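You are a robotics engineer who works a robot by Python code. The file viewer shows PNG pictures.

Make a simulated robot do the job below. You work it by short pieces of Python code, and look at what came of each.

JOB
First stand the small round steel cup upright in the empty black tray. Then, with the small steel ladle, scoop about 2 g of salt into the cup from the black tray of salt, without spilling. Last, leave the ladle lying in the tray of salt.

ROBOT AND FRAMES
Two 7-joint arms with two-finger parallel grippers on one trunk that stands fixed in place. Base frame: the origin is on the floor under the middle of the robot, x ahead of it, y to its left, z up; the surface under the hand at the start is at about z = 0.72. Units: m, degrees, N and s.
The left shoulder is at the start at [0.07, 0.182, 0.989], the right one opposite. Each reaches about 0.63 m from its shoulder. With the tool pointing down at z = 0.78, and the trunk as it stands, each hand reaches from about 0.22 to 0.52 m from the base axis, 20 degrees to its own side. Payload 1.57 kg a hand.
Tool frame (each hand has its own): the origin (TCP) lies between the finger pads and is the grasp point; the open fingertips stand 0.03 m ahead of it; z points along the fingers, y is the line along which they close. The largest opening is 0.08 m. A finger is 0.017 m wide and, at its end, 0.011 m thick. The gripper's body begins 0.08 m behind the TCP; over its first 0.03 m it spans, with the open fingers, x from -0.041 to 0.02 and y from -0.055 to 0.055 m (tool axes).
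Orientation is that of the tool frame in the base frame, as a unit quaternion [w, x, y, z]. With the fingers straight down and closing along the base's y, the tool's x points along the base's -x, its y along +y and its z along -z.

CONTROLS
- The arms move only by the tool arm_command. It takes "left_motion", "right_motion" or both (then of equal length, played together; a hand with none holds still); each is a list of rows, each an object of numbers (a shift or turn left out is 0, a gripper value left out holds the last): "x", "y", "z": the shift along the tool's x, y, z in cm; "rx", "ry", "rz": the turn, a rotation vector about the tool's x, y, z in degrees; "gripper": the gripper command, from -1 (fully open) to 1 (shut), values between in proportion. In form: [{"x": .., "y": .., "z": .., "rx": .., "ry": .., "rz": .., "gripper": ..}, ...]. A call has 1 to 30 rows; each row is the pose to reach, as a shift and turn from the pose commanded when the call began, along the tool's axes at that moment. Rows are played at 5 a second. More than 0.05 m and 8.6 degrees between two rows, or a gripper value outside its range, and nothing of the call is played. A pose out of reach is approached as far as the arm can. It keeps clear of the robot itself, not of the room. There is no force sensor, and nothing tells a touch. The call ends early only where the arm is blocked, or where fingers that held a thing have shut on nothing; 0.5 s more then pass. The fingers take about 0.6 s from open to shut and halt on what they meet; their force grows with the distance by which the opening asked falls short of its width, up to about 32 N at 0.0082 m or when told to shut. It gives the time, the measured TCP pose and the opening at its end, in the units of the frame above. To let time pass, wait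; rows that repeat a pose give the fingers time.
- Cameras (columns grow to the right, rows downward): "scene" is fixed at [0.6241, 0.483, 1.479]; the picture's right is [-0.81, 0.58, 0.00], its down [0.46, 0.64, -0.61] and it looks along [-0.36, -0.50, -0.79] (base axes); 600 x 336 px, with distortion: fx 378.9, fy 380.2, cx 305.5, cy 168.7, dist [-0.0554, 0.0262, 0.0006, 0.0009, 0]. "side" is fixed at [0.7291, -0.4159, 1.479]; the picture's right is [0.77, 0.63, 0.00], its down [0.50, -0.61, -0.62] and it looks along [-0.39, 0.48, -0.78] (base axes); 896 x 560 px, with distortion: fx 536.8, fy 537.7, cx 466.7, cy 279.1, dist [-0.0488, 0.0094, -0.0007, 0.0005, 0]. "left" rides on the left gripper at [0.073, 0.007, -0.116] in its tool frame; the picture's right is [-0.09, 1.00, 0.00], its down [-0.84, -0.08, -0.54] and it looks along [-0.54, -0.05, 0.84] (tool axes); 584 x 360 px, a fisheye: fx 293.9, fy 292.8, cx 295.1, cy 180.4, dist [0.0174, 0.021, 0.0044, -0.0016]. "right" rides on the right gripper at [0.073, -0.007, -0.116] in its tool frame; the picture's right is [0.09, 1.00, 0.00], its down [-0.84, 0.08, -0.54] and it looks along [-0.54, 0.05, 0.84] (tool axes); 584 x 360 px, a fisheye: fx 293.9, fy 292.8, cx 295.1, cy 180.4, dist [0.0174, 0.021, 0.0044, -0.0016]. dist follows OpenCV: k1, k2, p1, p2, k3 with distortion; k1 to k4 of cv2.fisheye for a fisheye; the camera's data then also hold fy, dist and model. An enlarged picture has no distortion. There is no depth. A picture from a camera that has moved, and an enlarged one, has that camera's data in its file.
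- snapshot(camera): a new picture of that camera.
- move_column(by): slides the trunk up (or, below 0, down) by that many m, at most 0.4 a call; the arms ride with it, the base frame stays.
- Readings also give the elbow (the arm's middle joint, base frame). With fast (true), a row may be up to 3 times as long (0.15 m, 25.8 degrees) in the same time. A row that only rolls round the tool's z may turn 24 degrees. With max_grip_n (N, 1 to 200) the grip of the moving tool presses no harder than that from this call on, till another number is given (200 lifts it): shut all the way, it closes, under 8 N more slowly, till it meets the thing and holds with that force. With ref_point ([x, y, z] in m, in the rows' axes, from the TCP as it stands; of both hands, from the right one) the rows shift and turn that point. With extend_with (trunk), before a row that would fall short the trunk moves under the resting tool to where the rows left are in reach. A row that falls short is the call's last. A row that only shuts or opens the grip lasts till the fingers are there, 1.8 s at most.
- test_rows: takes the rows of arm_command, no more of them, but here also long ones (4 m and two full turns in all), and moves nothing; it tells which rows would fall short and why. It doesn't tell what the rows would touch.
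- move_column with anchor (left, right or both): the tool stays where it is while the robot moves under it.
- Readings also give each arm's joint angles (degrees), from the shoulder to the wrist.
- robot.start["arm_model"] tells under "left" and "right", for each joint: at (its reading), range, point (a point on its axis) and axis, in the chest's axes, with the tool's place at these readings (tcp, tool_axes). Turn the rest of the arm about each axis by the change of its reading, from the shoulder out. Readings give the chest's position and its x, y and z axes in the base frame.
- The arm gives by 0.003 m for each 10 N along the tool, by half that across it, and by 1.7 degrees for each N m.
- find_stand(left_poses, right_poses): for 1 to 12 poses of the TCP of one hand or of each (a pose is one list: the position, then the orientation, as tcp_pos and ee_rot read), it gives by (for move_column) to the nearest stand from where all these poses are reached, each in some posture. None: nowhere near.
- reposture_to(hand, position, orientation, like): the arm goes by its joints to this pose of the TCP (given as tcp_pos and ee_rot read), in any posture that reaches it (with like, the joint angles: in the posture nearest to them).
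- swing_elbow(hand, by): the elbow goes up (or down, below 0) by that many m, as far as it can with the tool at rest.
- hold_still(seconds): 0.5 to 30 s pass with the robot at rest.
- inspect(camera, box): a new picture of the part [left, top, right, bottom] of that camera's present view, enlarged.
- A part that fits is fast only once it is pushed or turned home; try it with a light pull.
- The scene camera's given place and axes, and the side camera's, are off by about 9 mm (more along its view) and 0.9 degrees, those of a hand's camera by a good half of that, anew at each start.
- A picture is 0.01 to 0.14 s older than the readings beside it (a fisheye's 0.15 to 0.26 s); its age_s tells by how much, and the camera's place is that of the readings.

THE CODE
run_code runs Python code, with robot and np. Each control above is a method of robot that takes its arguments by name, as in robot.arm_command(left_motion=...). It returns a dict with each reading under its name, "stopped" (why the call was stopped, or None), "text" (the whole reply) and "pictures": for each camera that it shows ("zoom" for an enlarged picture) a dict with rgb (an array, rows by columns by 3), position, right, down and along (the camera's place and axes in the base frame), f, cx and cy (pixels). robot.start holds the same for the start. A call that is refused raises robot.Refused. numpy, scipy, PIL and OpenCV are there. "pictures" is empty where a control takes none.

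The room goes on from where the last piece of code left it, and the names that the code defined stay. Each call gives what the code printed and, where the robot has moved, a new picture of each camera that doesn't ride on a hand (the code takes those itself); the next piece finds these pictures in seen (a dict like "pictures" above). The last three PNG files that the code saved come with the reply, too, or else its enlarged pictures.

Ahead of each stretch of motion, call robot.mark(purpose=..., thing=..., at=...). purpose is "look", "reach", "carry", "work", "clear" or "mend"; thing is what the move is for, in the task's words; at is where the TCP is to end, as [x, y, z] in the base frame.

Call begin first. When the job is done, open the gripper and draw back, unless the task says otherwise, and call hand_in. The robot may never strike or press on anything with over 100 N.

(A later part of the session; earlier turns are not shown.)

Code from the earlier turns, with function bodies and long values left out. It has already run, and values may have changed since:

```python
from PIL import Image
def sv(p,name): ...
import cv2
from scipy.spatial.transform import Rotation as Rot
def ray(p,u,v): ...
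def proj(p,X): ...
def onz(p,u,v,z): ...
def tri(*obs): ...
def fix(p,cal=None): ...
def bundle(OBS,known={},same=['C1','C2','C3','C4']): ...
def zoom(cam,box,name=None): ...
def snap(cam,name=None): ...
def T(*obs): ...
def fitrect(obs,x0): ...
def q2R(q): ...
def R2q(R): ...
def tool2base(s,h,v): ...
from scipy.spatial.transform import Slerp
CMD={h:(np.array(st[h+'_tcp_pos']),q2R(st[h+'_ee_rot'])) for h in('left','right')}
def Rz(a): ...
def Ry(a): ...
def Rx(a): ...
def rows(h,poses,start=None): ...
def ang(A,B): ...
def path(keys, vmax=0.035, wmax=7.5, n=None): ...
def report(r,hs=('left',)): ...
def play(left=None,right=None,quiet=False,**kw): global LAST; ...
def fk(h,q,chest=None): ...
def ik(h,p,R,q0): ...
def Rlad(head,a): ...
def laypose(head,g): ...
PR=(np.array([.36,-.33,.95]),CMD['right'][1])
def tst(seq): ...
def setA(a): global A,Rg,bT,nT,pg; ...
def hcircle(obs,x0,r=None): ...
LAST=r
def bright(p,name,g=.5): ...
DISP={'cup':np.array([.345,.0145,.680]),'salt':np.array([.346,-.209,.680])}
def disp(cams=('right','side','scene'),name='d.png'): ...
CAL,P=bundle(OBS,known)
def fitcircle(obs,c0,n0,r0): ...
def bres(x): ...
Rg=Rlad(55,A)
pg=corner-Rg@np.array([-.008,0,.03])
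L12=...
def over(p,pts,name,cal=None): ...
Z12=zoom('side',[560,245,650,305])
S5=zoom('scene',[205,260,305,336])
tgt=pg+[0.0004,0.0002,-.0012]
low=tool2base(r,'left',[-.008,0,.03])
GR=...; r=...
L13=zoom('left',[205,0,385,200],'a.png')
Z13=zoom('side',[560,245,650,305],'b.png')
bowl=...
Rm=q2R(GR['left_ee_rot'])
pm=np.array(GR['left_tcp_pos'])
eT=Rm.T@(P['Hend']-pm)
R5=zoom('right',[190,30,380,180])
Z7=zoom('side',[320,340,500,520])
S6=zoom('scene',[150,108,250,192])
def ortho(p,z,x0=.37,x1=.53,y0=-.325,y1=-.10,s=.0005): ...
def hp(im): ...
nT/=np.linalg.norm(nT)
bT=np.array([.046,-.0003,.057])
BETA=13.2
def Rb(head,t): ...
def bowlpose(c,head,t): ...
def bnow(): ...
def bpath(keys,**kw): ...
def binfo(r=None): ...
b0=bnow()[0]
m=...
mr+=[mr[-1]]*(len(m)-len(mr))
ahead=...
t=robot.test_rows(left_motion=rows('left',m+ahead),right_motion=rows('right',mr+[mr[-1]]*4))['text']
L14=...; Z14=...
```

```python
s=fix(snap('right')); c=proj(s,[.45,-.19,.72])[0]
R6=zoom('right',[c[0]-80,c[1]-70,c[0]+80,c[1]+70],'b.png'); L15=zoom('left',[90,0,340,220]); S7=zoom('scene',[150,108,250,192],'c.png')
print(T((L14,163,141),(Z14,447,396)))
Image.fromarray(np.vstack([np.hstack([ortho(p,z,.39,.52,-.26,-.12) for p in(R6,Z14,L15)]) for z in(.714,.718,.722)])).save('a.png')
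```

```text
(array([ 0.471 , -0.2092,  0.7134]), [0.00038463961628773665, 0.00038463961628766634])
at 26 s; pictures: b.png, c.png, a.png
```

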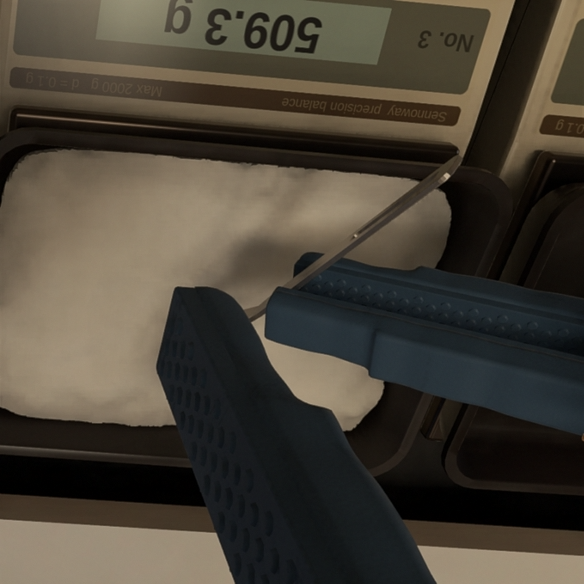

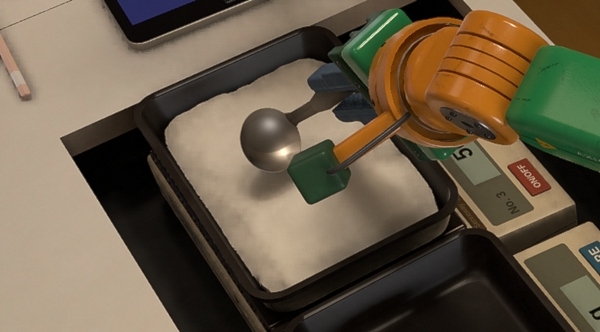

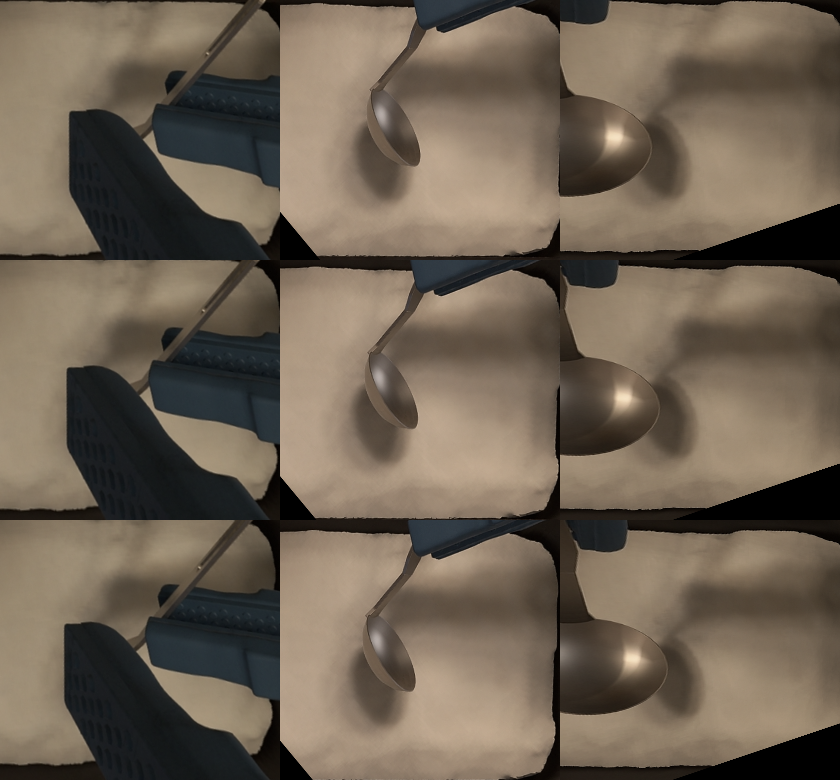

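```python
m=bpath([([.461,-.205,.728],Rb(25,51)),([.455,-.192,.721],Rb(25,51)),([.445,-.170,.7205],Rb(25,46)),([.441,-.160,.723],Rb(25,25)),([.44,-.157,.748],Rb(25,22))],vmax=.006,wmax=4)
print(len(m))
robot.mark(purpose='work',thing='scoop salt with the ladle',at=m[-1][0].tolist())
play(left=m); binfo()
L14=zoom('left',[205,0,385,200],'a.png'); Z14=zoom('side',[350,340,490,460],'b.png'); disp()
```

```text
21
left t 31.4 pos [0.4025, -0.1475, 0.8094] err mm [1.6 0.8 0.1] deg 0.16 gap 0.0132 q [91.7, -18.8, -88.9, 33.9, 108.6, -73.5, -107.3] elbow [0.2682, 0.0899, 0.9975] chest [0.0024, -0.0019, 0.9912] stopped None
bowl [ 0.4418 -0.1562  0.7482] tilt 22.3 lip [ 0.4335 -0.1386  0.7402]
at 38 s; pictures: scene, side, a.png, b.png, d.png
```

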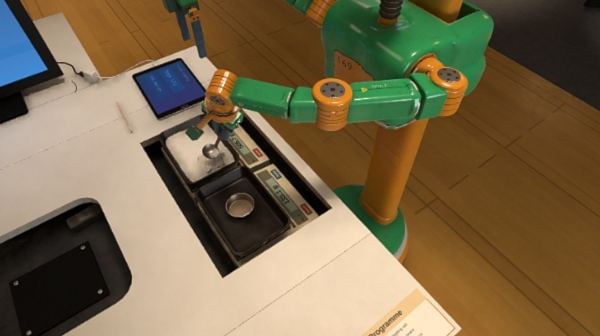

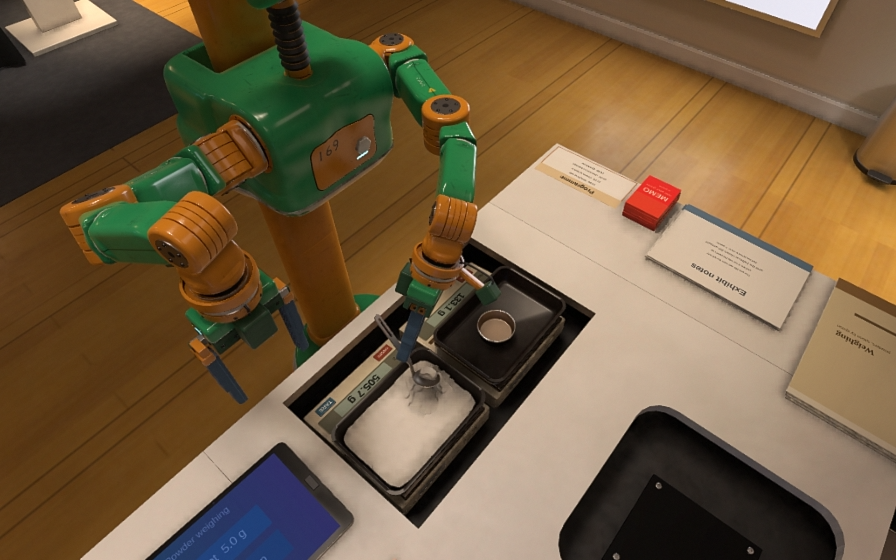

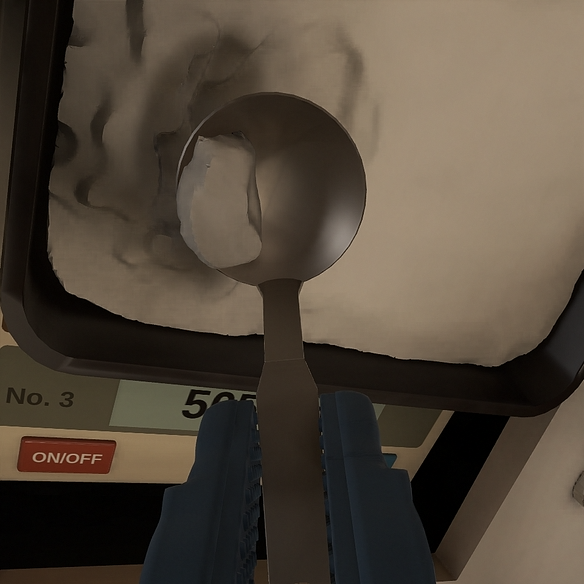

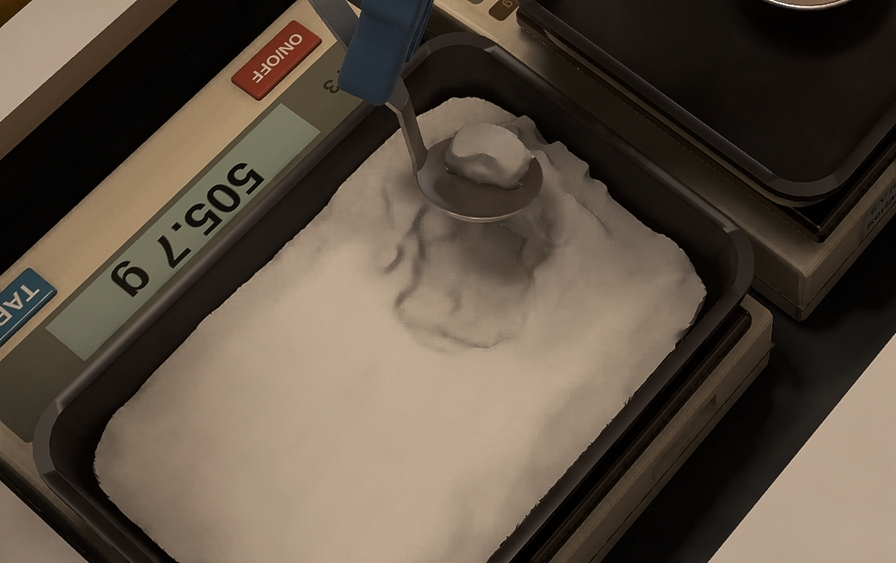

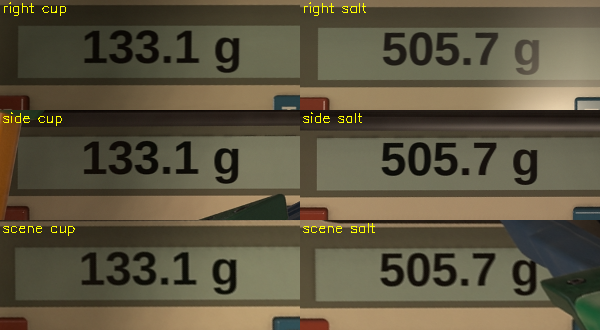

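```python
FIXED={c:fix(snap(c)) for c in('side','scene','right')}
def rd(cam,k):
    s=FIXED[cam]; c=DISP[k]; H,W=s['rgb'].shape[:2]
    Q=c+np.array([[.022,.06,.003],[.022,-.06,.003],[-.022,-.06,-.003],[-.022,.06,-.003]])
    uv=proj(s,Q); z=fix(zoom(cam,[max(0,uv[:,0].min()-4),max(0,uv[:,1].min()-4),min(W,uv[:,0].max()+4),min(H,uv[:,1].max()+4)]))
    return cv2.warpPerspective(z['rgb'],cv2.getPerspectiveTransform(proj(z,Q).astype('f4'),np.array([[0,0],[300,0],[300,110],[0,110]],'f4')),(300,110))
def look():
    b=cv2.resize(zoom('left',[235,15,335,115])['rgb'],(300,300),interpolation=cv2.INTER_AREA)
    return np.vstack([(255*(b/255.)**.7).astype('uint8'),rd('side','salt'),rd('right','cup')])
ims=[look()]
robot.mark(purpose='work',thing='tip excess salt from the ladle back into the tray',at=bowlpose([.445,-.178,.745],25,30)[0].tolist())
play(left=bpath([([.444,-.174,.746],Rb(25,27))],n=6)); binfo()
ims.append(look()); Image.fromarray(np.hstack(ims)).save('a.png')
```

```text
left t 46.2 pos [0.4022, -0.1606, 0.8058] err mm [-0.5 -0.1  0.9] deg 0.25 gap 0.0132 q [89.5, -15.3, -88.7, 41.8, 106.5, -66.5, -105.0] elbow [0.2759, 0.1037, 0.9899] chest [0.0024, -0.0019, 0.9912] stopped None
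bowl [ 0.4438 -0.174   0.747 ] tilt 27.3 lip [ 0.4358 -0.1572  0.7374]
at 48 s; pictures: scene, side, a.png
```

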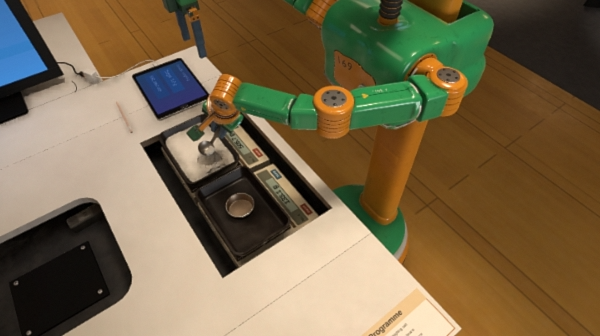

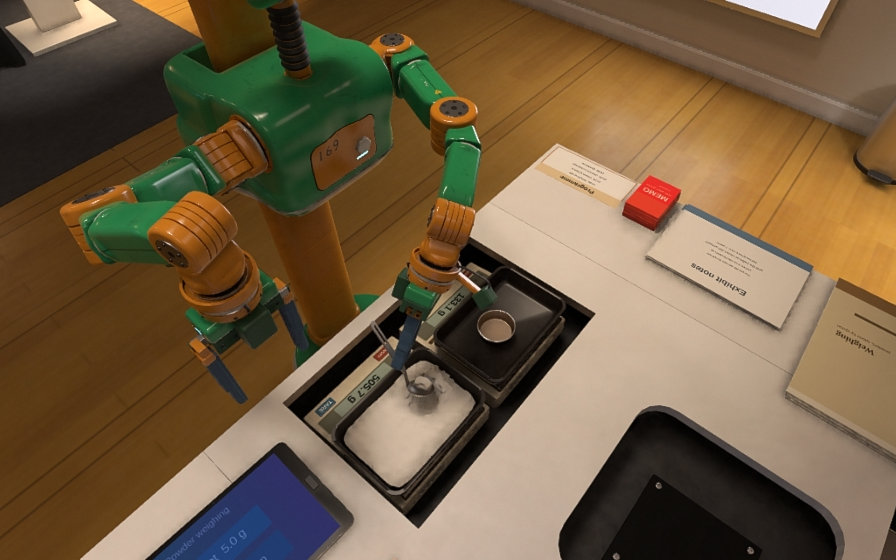

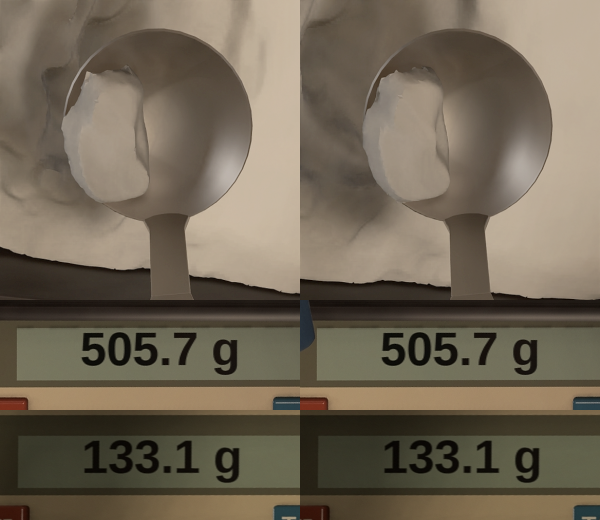

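```python
def feat(im):
    g=cv2.GaussianBlur(im[28:75,70:210].astype('f4').mean(2),(0,0),1.2); lo,hi=np.percentile(g,[3,80]); return (g-lo)/(hi-lo)
def changed(a,b): return int((np.abs(feat(a)-feat(b))>.5).sum())
def lipc(lip,head,t): return np.array(lip)-Rz(head)@np.array([0,.021*np.cos(np.radians(t)),-.021*np.sin(np.radians(t))])
TT=27.; LIP=bnow()[0]+Rz(25)@np.array([0,.021*np.cos(np.radians(TT)),-.021*np.sin(np.radians(TT))])
def tipto(t,n=2,head=25):
    global TT
    play(left=[bowlpose(lipc(LIP,head,x),head,x) for x in np.linspace(TT,t,n+1)[1:]],quiet=True); TT=t
ref=ims[-1][300:410]
for i in range(6):
    tipto(TT+3,3)
    d=changed(ref,rd('side','salt')); print(TT,d,LAST['time_s'])
    if d>12: break
binfo(); Image.fromarray(np.hstack([ims[-1],look()])).save('a.png')
```

```text
30.0 0 52.5
33.0 0 55.3
36.0 0 57.3
39.0 308 59.3
bowl [ 0.4435 -0.1719  0.7511] tilt 39.0 lip [ 0.4366 -0.1571  0.7379]
at 62 s; pictures: scene, side, a.png
```

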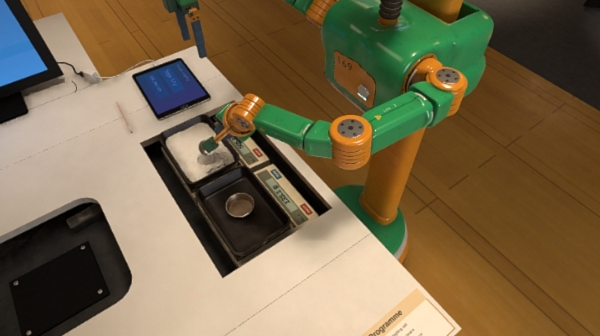

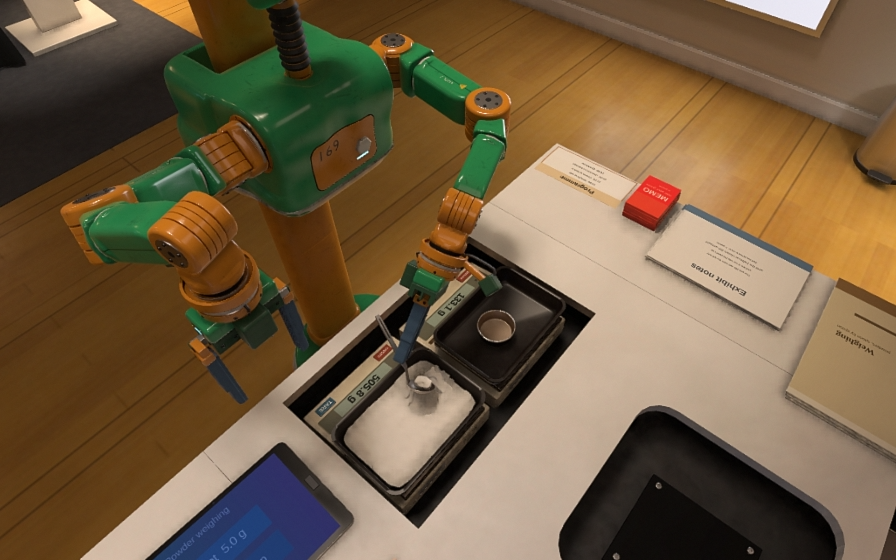

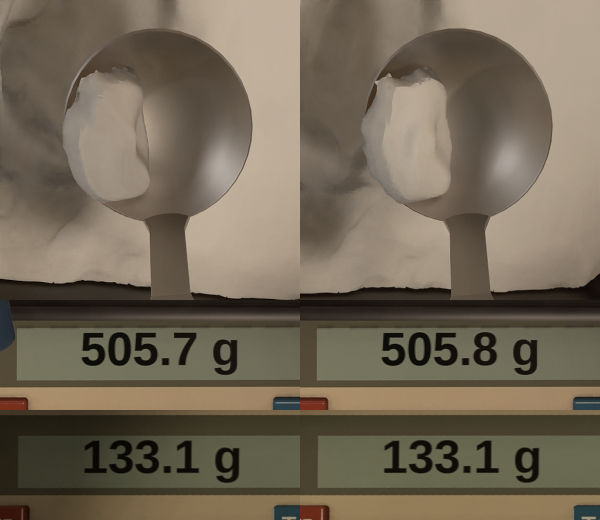

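```python
def trim(step,nmax):
    ref=rd('side','salt')
    for i in range(nmax):
        tipto(TT+step,3)
        d=changed(ref,rd('side','salt')); print(TT,d,LAST['time_s'])
        if d>12: break
    binfo(); ims.append(look()); Image.fromarray(np.hstack(ims[-2:])).save('a.png')
trim(2,4)
```

```text
41.0 0 66.6
43.0 0 68.7
45.0 143 70.7
bowl [ 0.4419 -0.1693  0.7517] tilt 45.5 lip [ 0.4357 -0.156   0.7368]
at 73 s; pictures: scene, side, a.png
```

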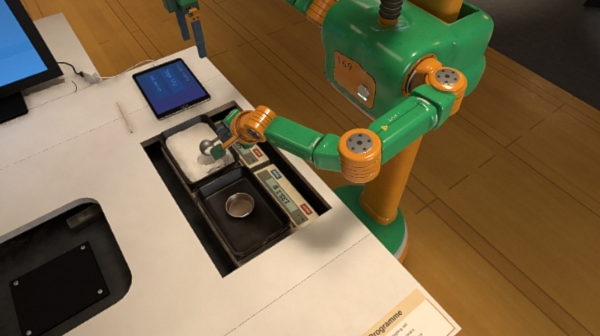

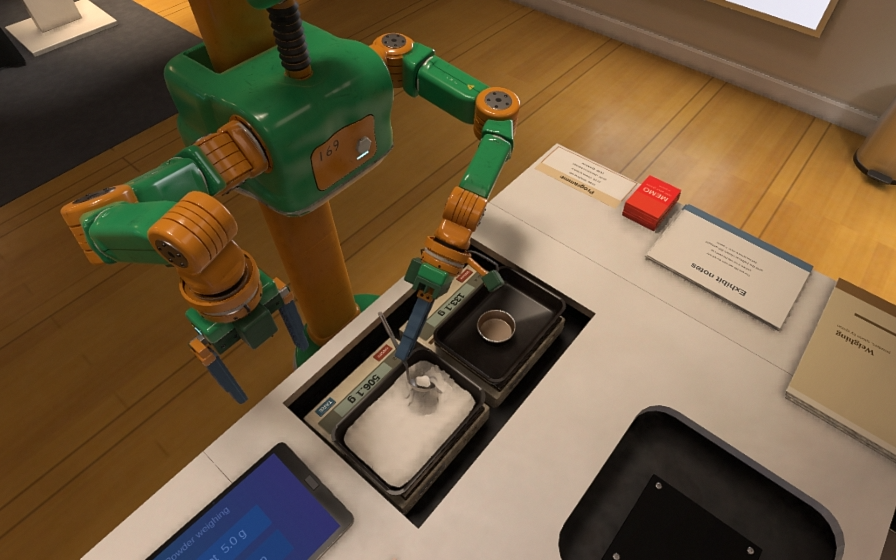

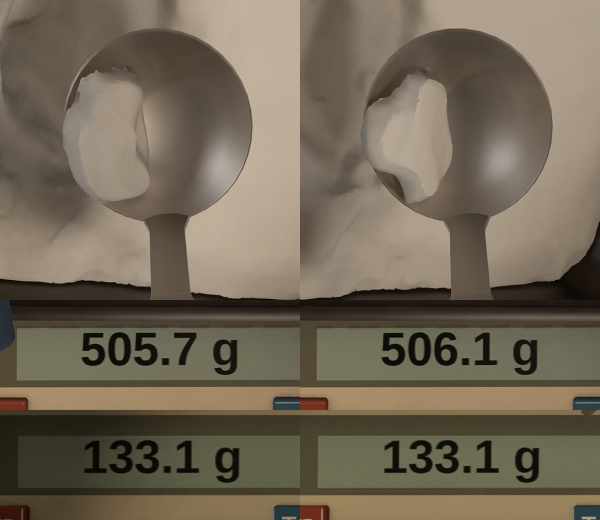

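```python
trim(2,3)
```

```text
47.0 0 78.0
49.0 0 80.0
51.0 0 81.8
bowl [ 0.4416 -0.1694  0.7537] tilt 51.2 lip [ 0.436  -0.1575  0.7373]
at 85 s; pictures: scene, side, a.png
```

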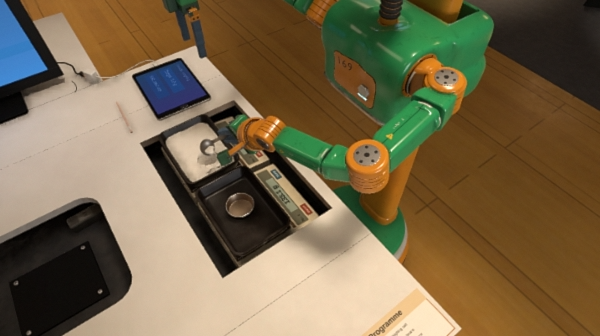

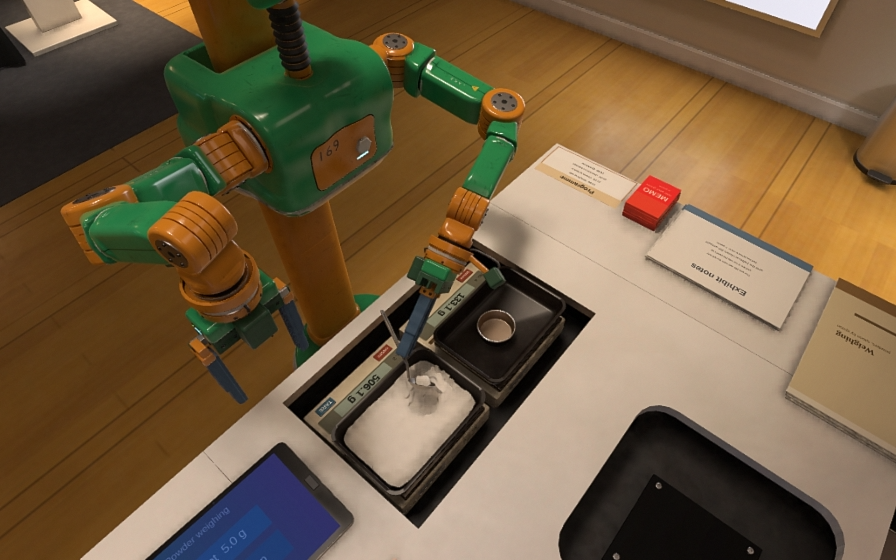

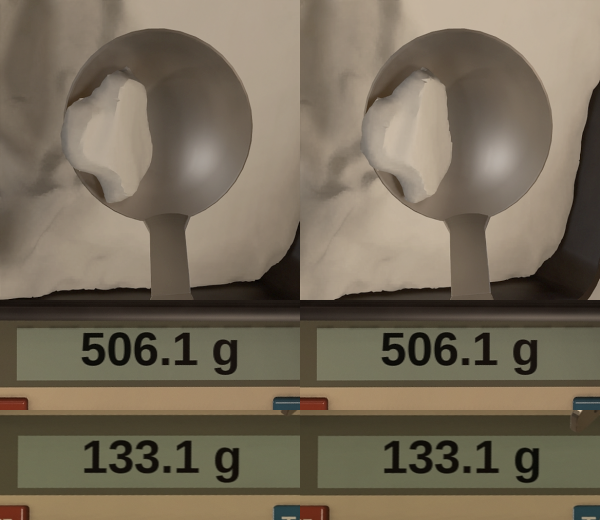

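```python
trim(1.5,5)
```

```text
52.5 0 89.2
54.0 211 91.3
bowl [ 0.4412 -0.1683  0.7548] tilt 54.4 lip [ 0.436  -0.1573  0.7377]
at 94 s; pictures: scene, side, a.png
```

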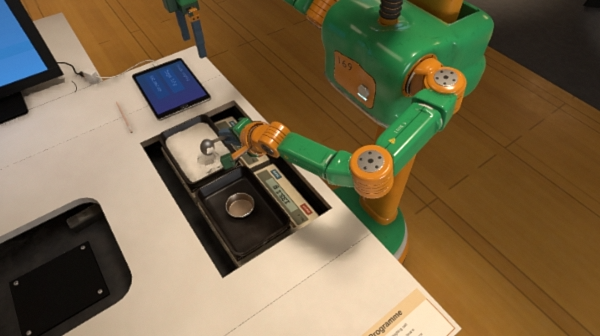

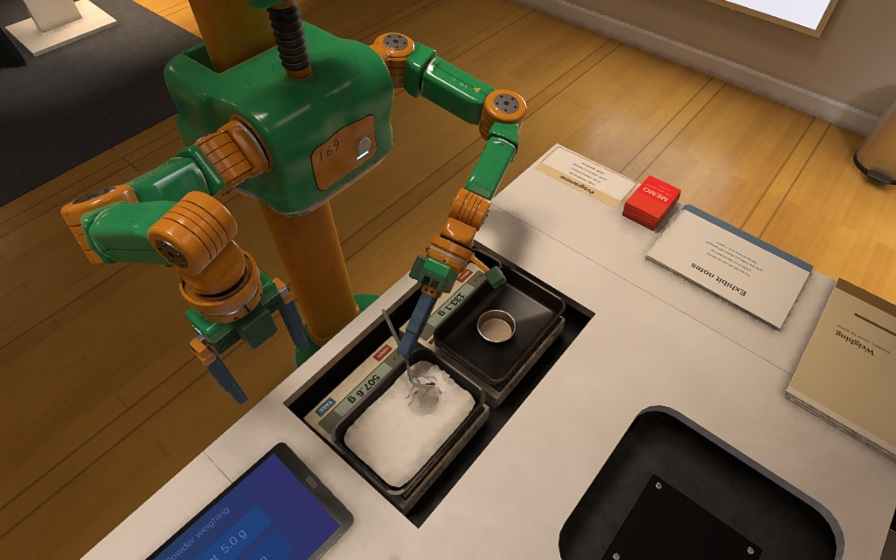

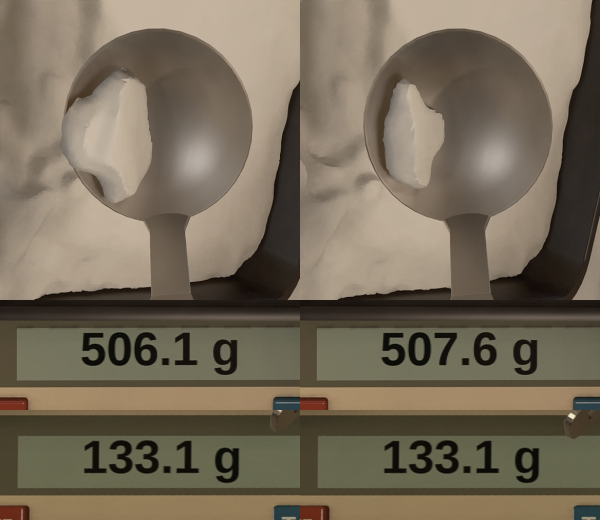

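```python
Z15=zoom('side',[385,350,475,425],'a.png'); L15=zoom('left',[130,0,300,170],'b.png'); S7=zoom('scene',[180,130,245,185])
c=proj(FIXED['right'],[.44,-.15,.72])[0]; R6=zoom('right',[c[0]-45,c[1]-45,c[0]+45,c[1]+45])
box=(.395,.495,-.215,-.115)
Image.fromarray(np.vstack([np.hstack([(255*(ortho(p,z,*box)/255.)**.7).astype('uint8') for p in(Z15,L15,S7,R6)]) for z in(.712,.716,.720,.724)])).save('c.png')
```

```text
at 99 s; pictures: a.png, b.png, c.png
```

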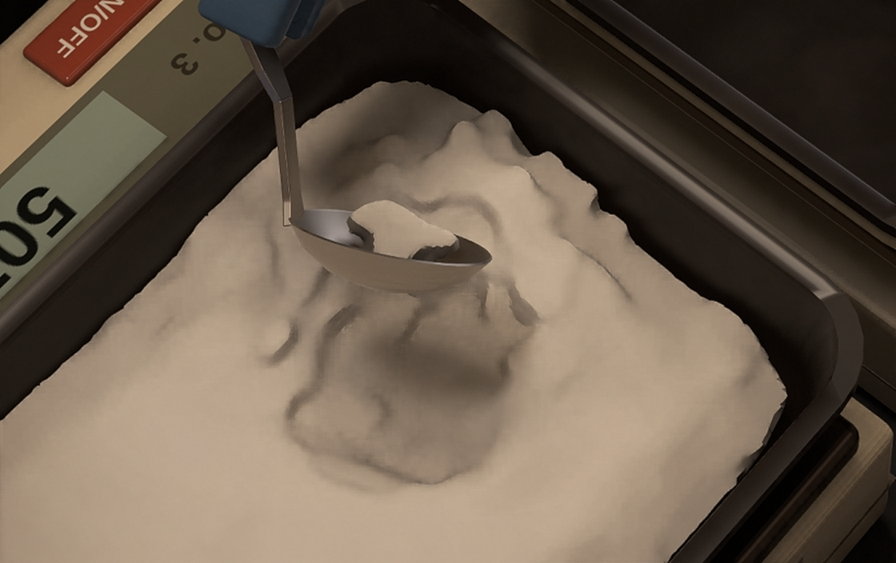

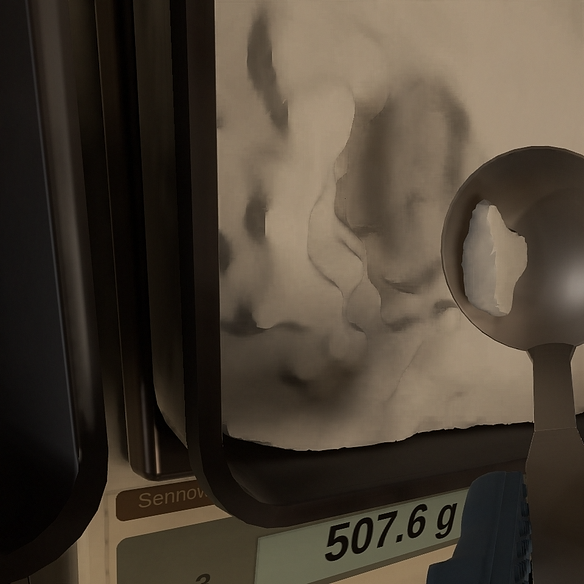

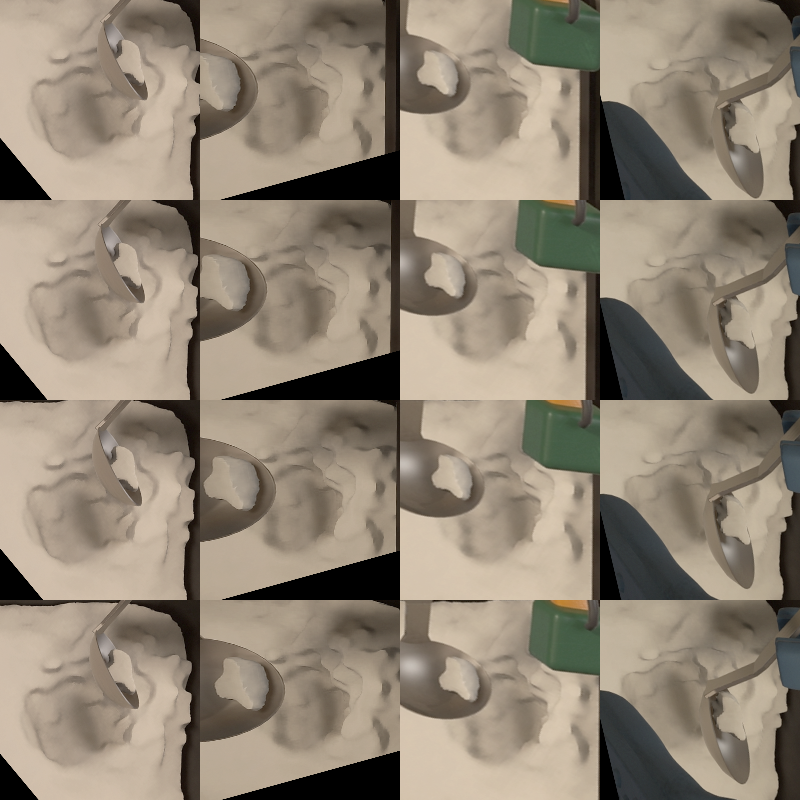

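```python
def lk(lip,t,head=25): return (lipc(lip,head,t),Rb(head,t))
m=bpath([lk([.444,-.170,.718],47),lk([.443,-.166,.7105],46),lk([.437,-.152,.7105],44),lk([.436,-.150,.720],34),lk([.436,-.151,.738],28)],vmax=.006,wmax=4)
robot.mark(purpose='work',thing='scoop a pinch more salt with the ladle',at=m[-1][0].tolist())
play(left=m); binfo(); TT=28.; LIP=np.array([.436,-.151,.738])
ims.append(look()); Image.fromarray(np.hstack(ims[-2:])).save('a.png')
```

```text
left t 103.4 pos [0.4034, -0.1532, 0.807] err mm [1.3 0.2 0.7] deg 0.47 gap 0.0132 q [89.7, -10.7, -89.5, 49.2, 106.5, -64.0, -102.4] elbow [0.2808, 0.1198, 0.9869] chest [0.0027, -0.0018, 0.9879] stopped None
bowl [ 0.4456 -0.1676  0.7489] tilt 28.6 lip [ 0.4376 -0.151   0.7388]
at 106 s; pictures: scene, side, a.png
```

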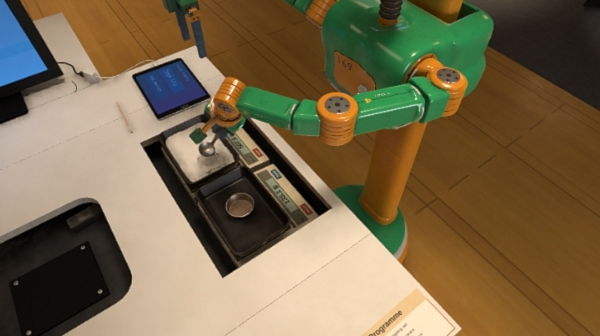

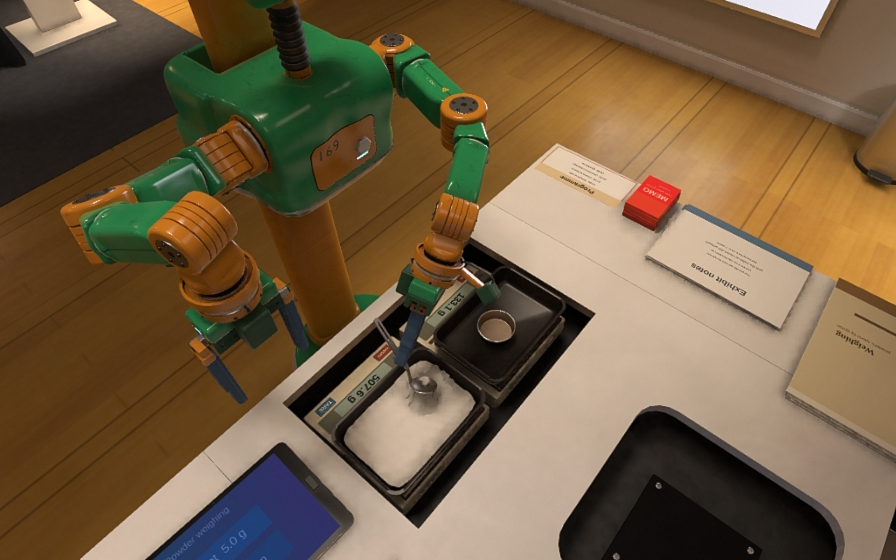

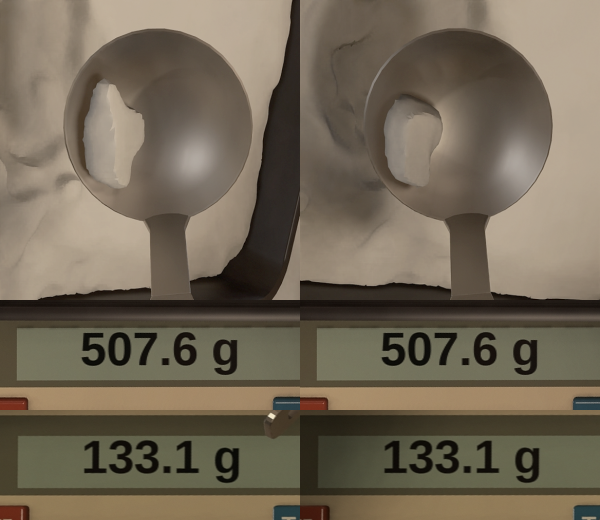

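```python
m=bpath([lk([.441,-.163,.718],45),lk([.440,-.159,.7088],48),lk([.4345,-.144,.7088],45),lk([.434,-.143,.720],33),lk([.436,-.151,.738],28)],vmax=.006,wmax=5)
robot.mark(purpose='work',thing='scoop a pinch more salt with the ladle',at=m[-1][0].tolist())
play(left=m); binfo(); TT=28.; LIP=np.array([.436,-.151,.738])
ims.append(look()); Image.fromarray(np.hstack(ims[-2:])).save('a.png')
```

```text
left t 109.9 pos [0.4024, -0.1539, 0.8067] err mm [ 0.3 -0.5  0.4] deg 0.51 gap 0.0132 q [90.2, -10.9, -90.2, 48.7, 107.5, -63.7, -102.8] elbow [0.2814, 0.1201, 0.9891] chest [0.0026, -0.0019, 0.9877] stopped None
bowl [ 0.4447 -0.1684  0.7487] tilt 28.6 lip [ 0.4367 -0.1518  0.7386]
at 110 s; pictures: scene, side, a.png
```

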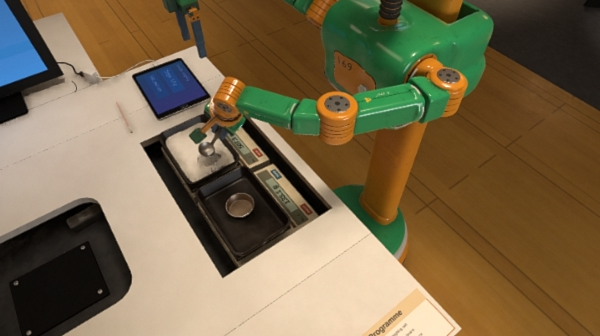

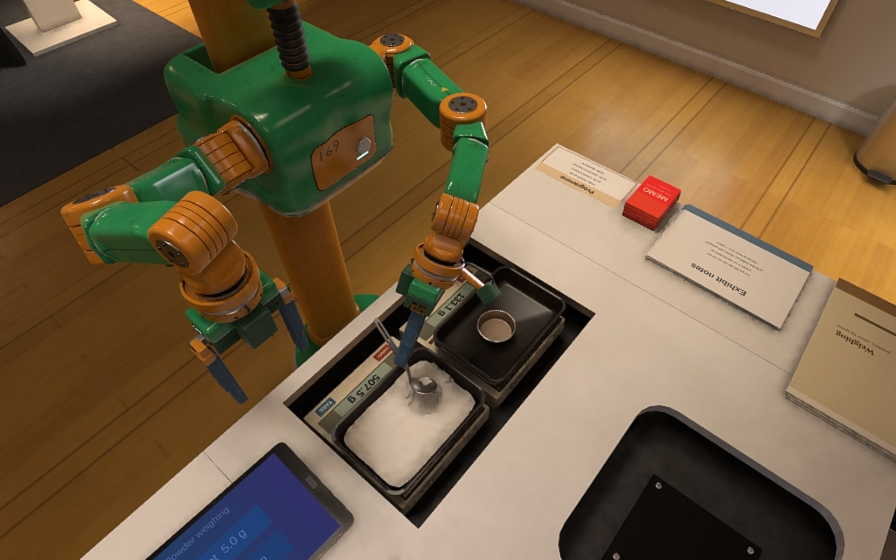

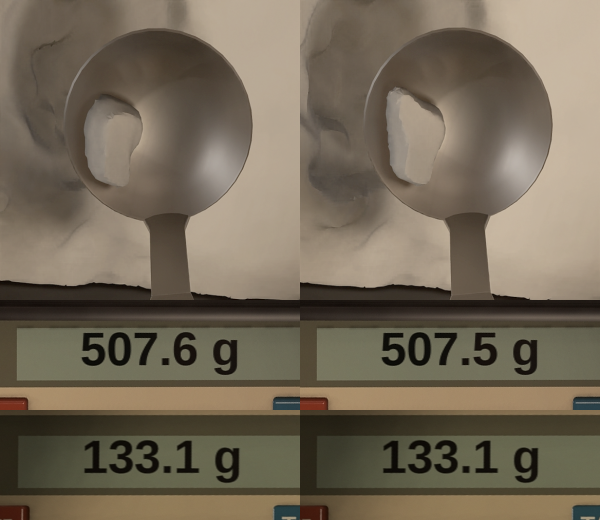

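```python
Z15=zoom('side',[385,335,495,425]); bright(Z15,'a.png',.7); L15=zoom('left',[130,0,340,170]); bright(L15,'b.png',.7); S7=zoom('scene',[180,130,265,195]); bright(S7,'c.png',.7)
```

```text
at 110 s; pictures: a.png, b.png, c.png
```

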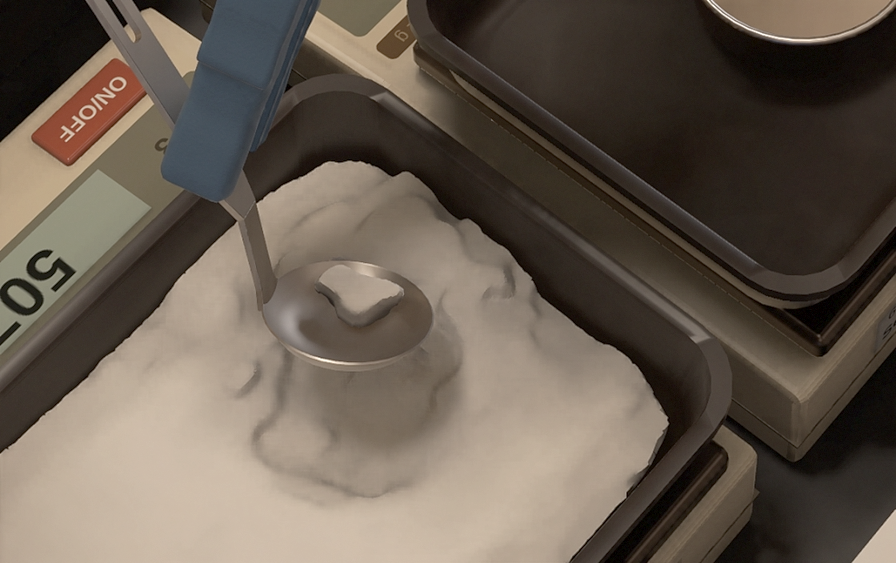

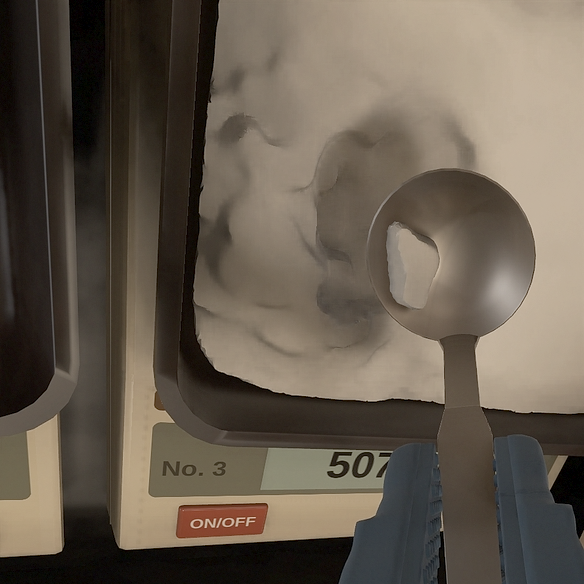

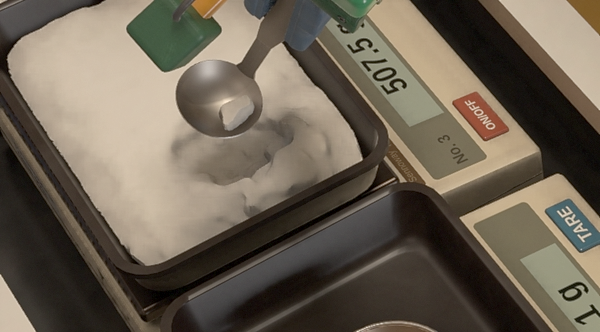

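```python
Z16=zoom('side',[465,300,530,352],'a.png'); S8=zoom('scene',[215,185,265,225],'b.png')
CUP=np.array([.452,.005,.7215])
def lipz(t): 
    t_=np.radians(t); return max(.730,.738-(.142*np.cos(t_)-.045*np.sin(t_))-.021*np.sin(t_))
for head in(15,25,35):
    m=bpath([([.448,-.12,.765],Rb(25,20)),lk([.452,-.02,.752],20,head),lk([.453,.002,.738],35,head)],vmax=.02,wmax=4)
    ah=[bowlpose(lipc([.453,.002,lipz(t)],head,t),head,t) for t in(55,65,70,75,80,85,90)]
    print(head,len(m),robot.test_rows(left_motion=rows('left',m+ah))['text'])
print([(t,round(lipz(t),3)) for t in(55,65,70,75,80,85,90)])
```

```text
15 12 left hand would fall short: row 17, 18, 19 (row 17: joint 7 at its end (1 is at the shoulder); short by 0.002 m and 3.0 degrees; another posture of the arm reaches the last pose; with extend_with the robot looks for a place from which the rows are in reach)
25 12 left hand would fall short: row 19 (row 19: joint 7 at its end (1 is at the shoulder); short by 0.003 m and 3.0 degrees; another posture of the arm reaches the last pose; with extend_with the robot looks for a place from which the rows are in reach)
35 13 every row is in reach
[(55, 0.73), (65, 0.73), (70, 0.73), (75, 0.73), (80, np.float64(0.737)), (85, np.float64(0.75)), (90, np.float64(0.762))]
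at 110 s; pictures: scene, side, a.png, b.png
```

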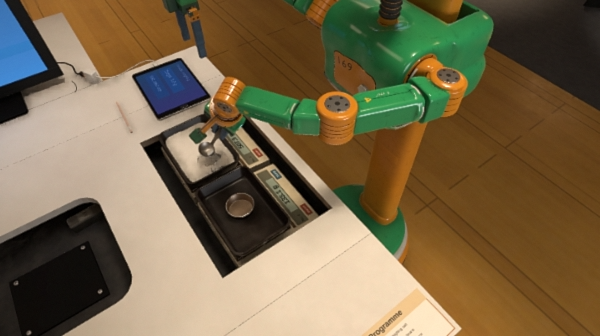

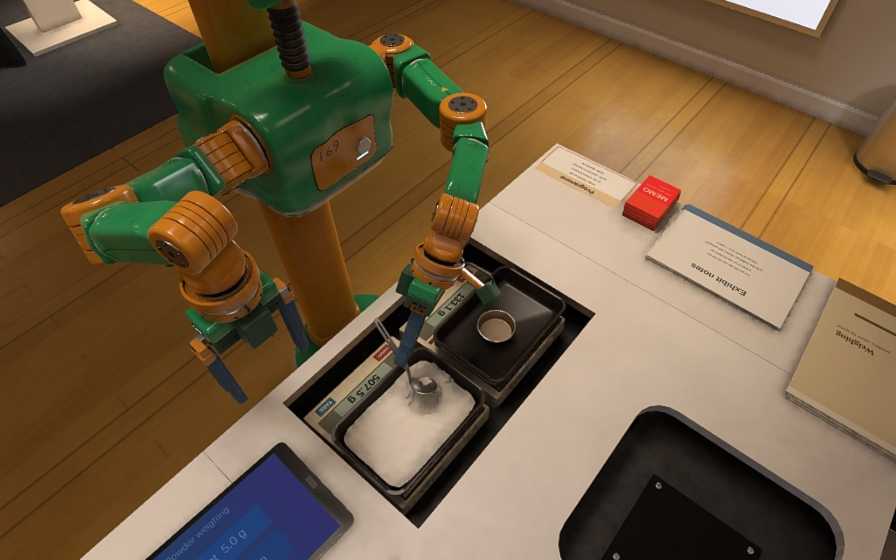

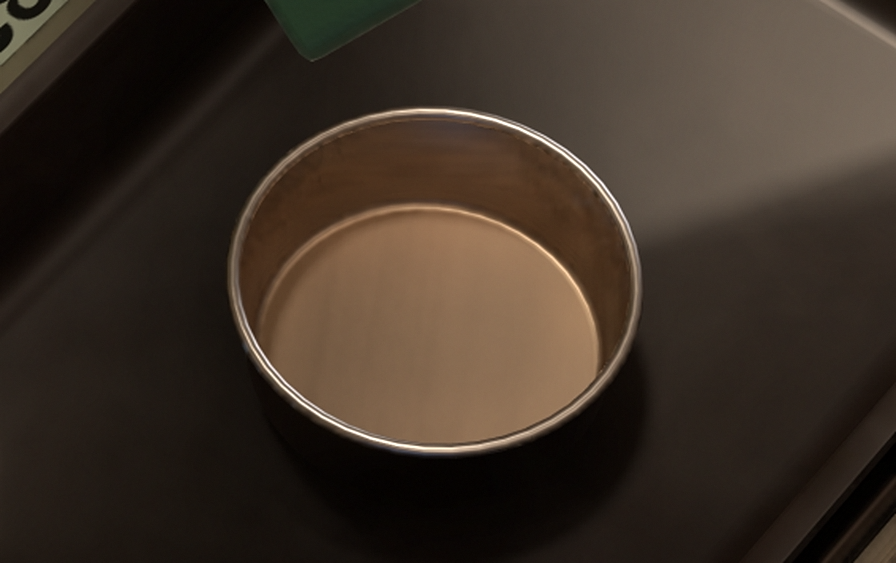

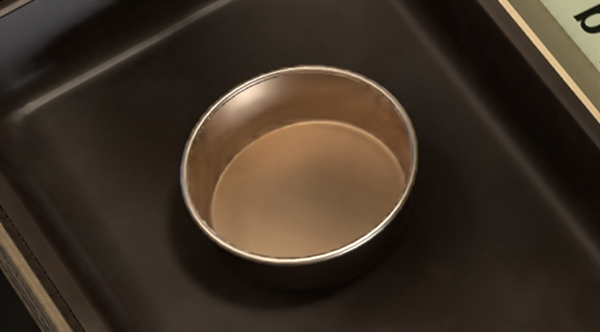

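```python
c=hcircle([(Z16,[(227,275),(425,105),(643,285),(440,457),(290,150),(580,160),(590,400),(290,402)]),(S8,[(181,175),(315,66),(418,155),(285,265),(220,97),(390,95)])],[.452,.005,.72,.033]); print(c)
CUP=c[0][:3]; assert np.linalg.norm(CUP-[.452,.005,.7215])<.006
HD=33
LIP=np.r_[(CUP-Rz(HD)@[0,.007,0])[:2],.732]
m=bpath([([.448,-.13,.762],Rb(26,22)),lk(LIP+[0,-.025,.018],22,HD),lk(LIP,42,HD)],vmax=.016,wmax=5)
robot.mark(purpose='carry',thing='salt in the ladle to the cup',at=m[-1][0].tolist())
play(left=m); binfo(); TT=42.
Z17=zoom('side',[430,260,570,380],'b.png'); S9=zoom('scene',[190,160,300,250],'c.png')
ims.append(look()); Image.fromarray(np.hstack(ims[-2:])).save('a.png')
```

```text
(array([0.4541, 0.0036, 0.722 , 0.0328]), np.float64(0.19681879592893345))
left t 113.9 pos [0.4152, 0.0042, 0.7966] err mm [-0.6 -0.   1.3] deg 0.28 gap 0.0132 q [84.0, 39.4, -91.7, 96.7, 103.0, -44.1, -102.8] elbow [0.2553, 0.302, 0.9685] chest [0.0024, -0.0012, 0.9876] stopped None
bowl [ 0.4659 -0.0151  0.7474] tilt 42.3 lip [ 0.4574 -0.0021  0.7332]
at 114 s; pictures: scene, side, b.png, c.png, a.png
```

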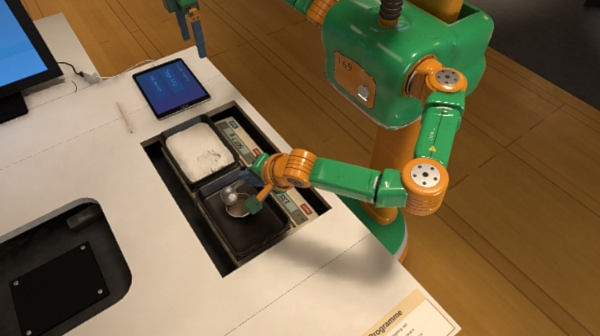

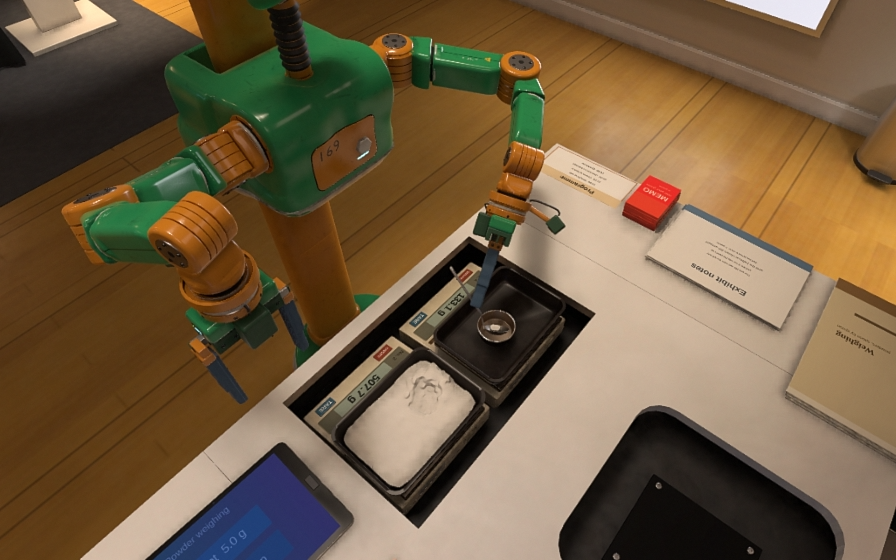

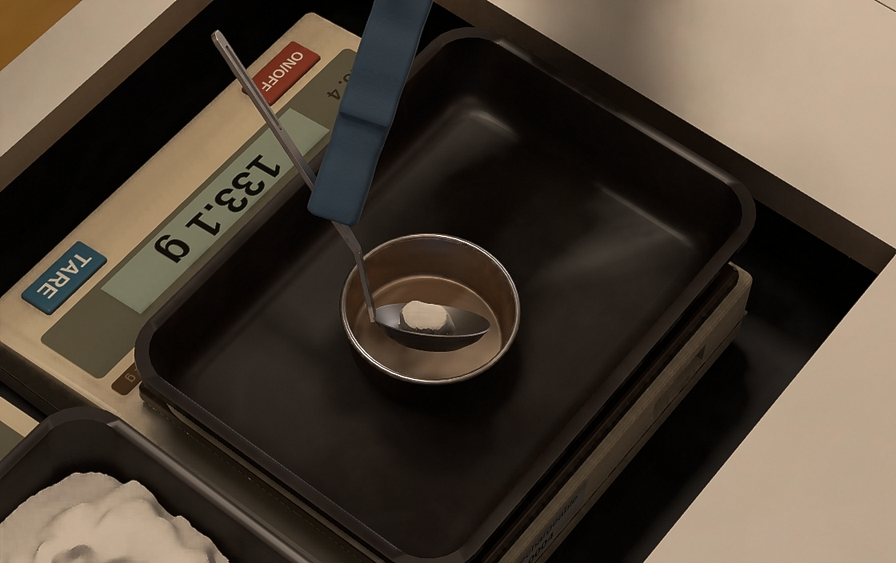

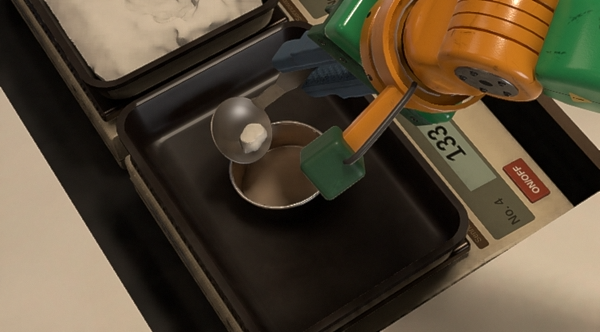

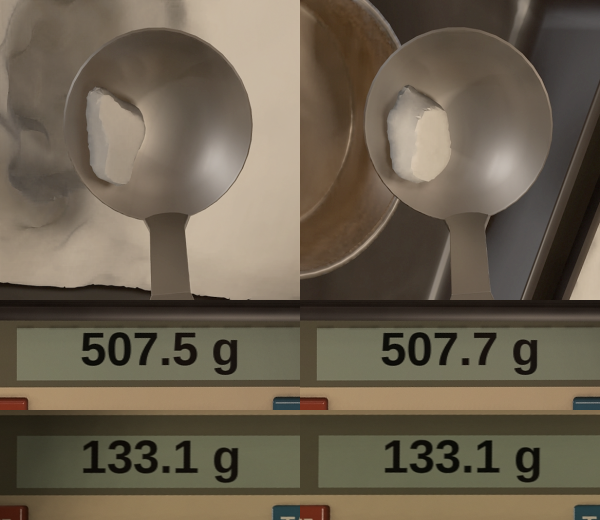

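```python
def pour(t,step=2.5):
    global TT
    ts=np.linspace(TT,t,int(np.ceil(abs(t-TT)/step))+1)[1:]
    m=[bowlpose(lipc(np.r_[LIP[:2],lipz(x)],HD,x),HD,x) for x in ts]
    robot.mark(purpose='work',thing='pour salt from the ladle into the cup',at=m[-1][0].tolist())
    play(left=m); TT=t; binfo()
pour(77)
Z17=zoom('side',[430,240,570,380],'b.png'); S9=zoom('scene',[190,160,330,270],'c.png')
ims.append(look()); Image.fromarray(np.hstack(ims[-2:])).save('a.png')
```

```text
left t 117.0 pos [0.3979, 0.03, 0.7663] err mm [-0.9 -0.4  0.7] deg 0.3 gap 0.0132 q [29.8, 47.9, -53.1, 96.2, 133.1, -31.5, -173.8] elbow [0.1603, 0.3305, 0.8591] chest [0.0025, 0.0, 0.989] stopped None
bowl [ 0.4597 -0.0063  0.7513] tilt 77.4 lip [ 0.4572 -0.0025  0.7308]
at 117 s; pictures: scene, side, b.png, c.png, a.png
```

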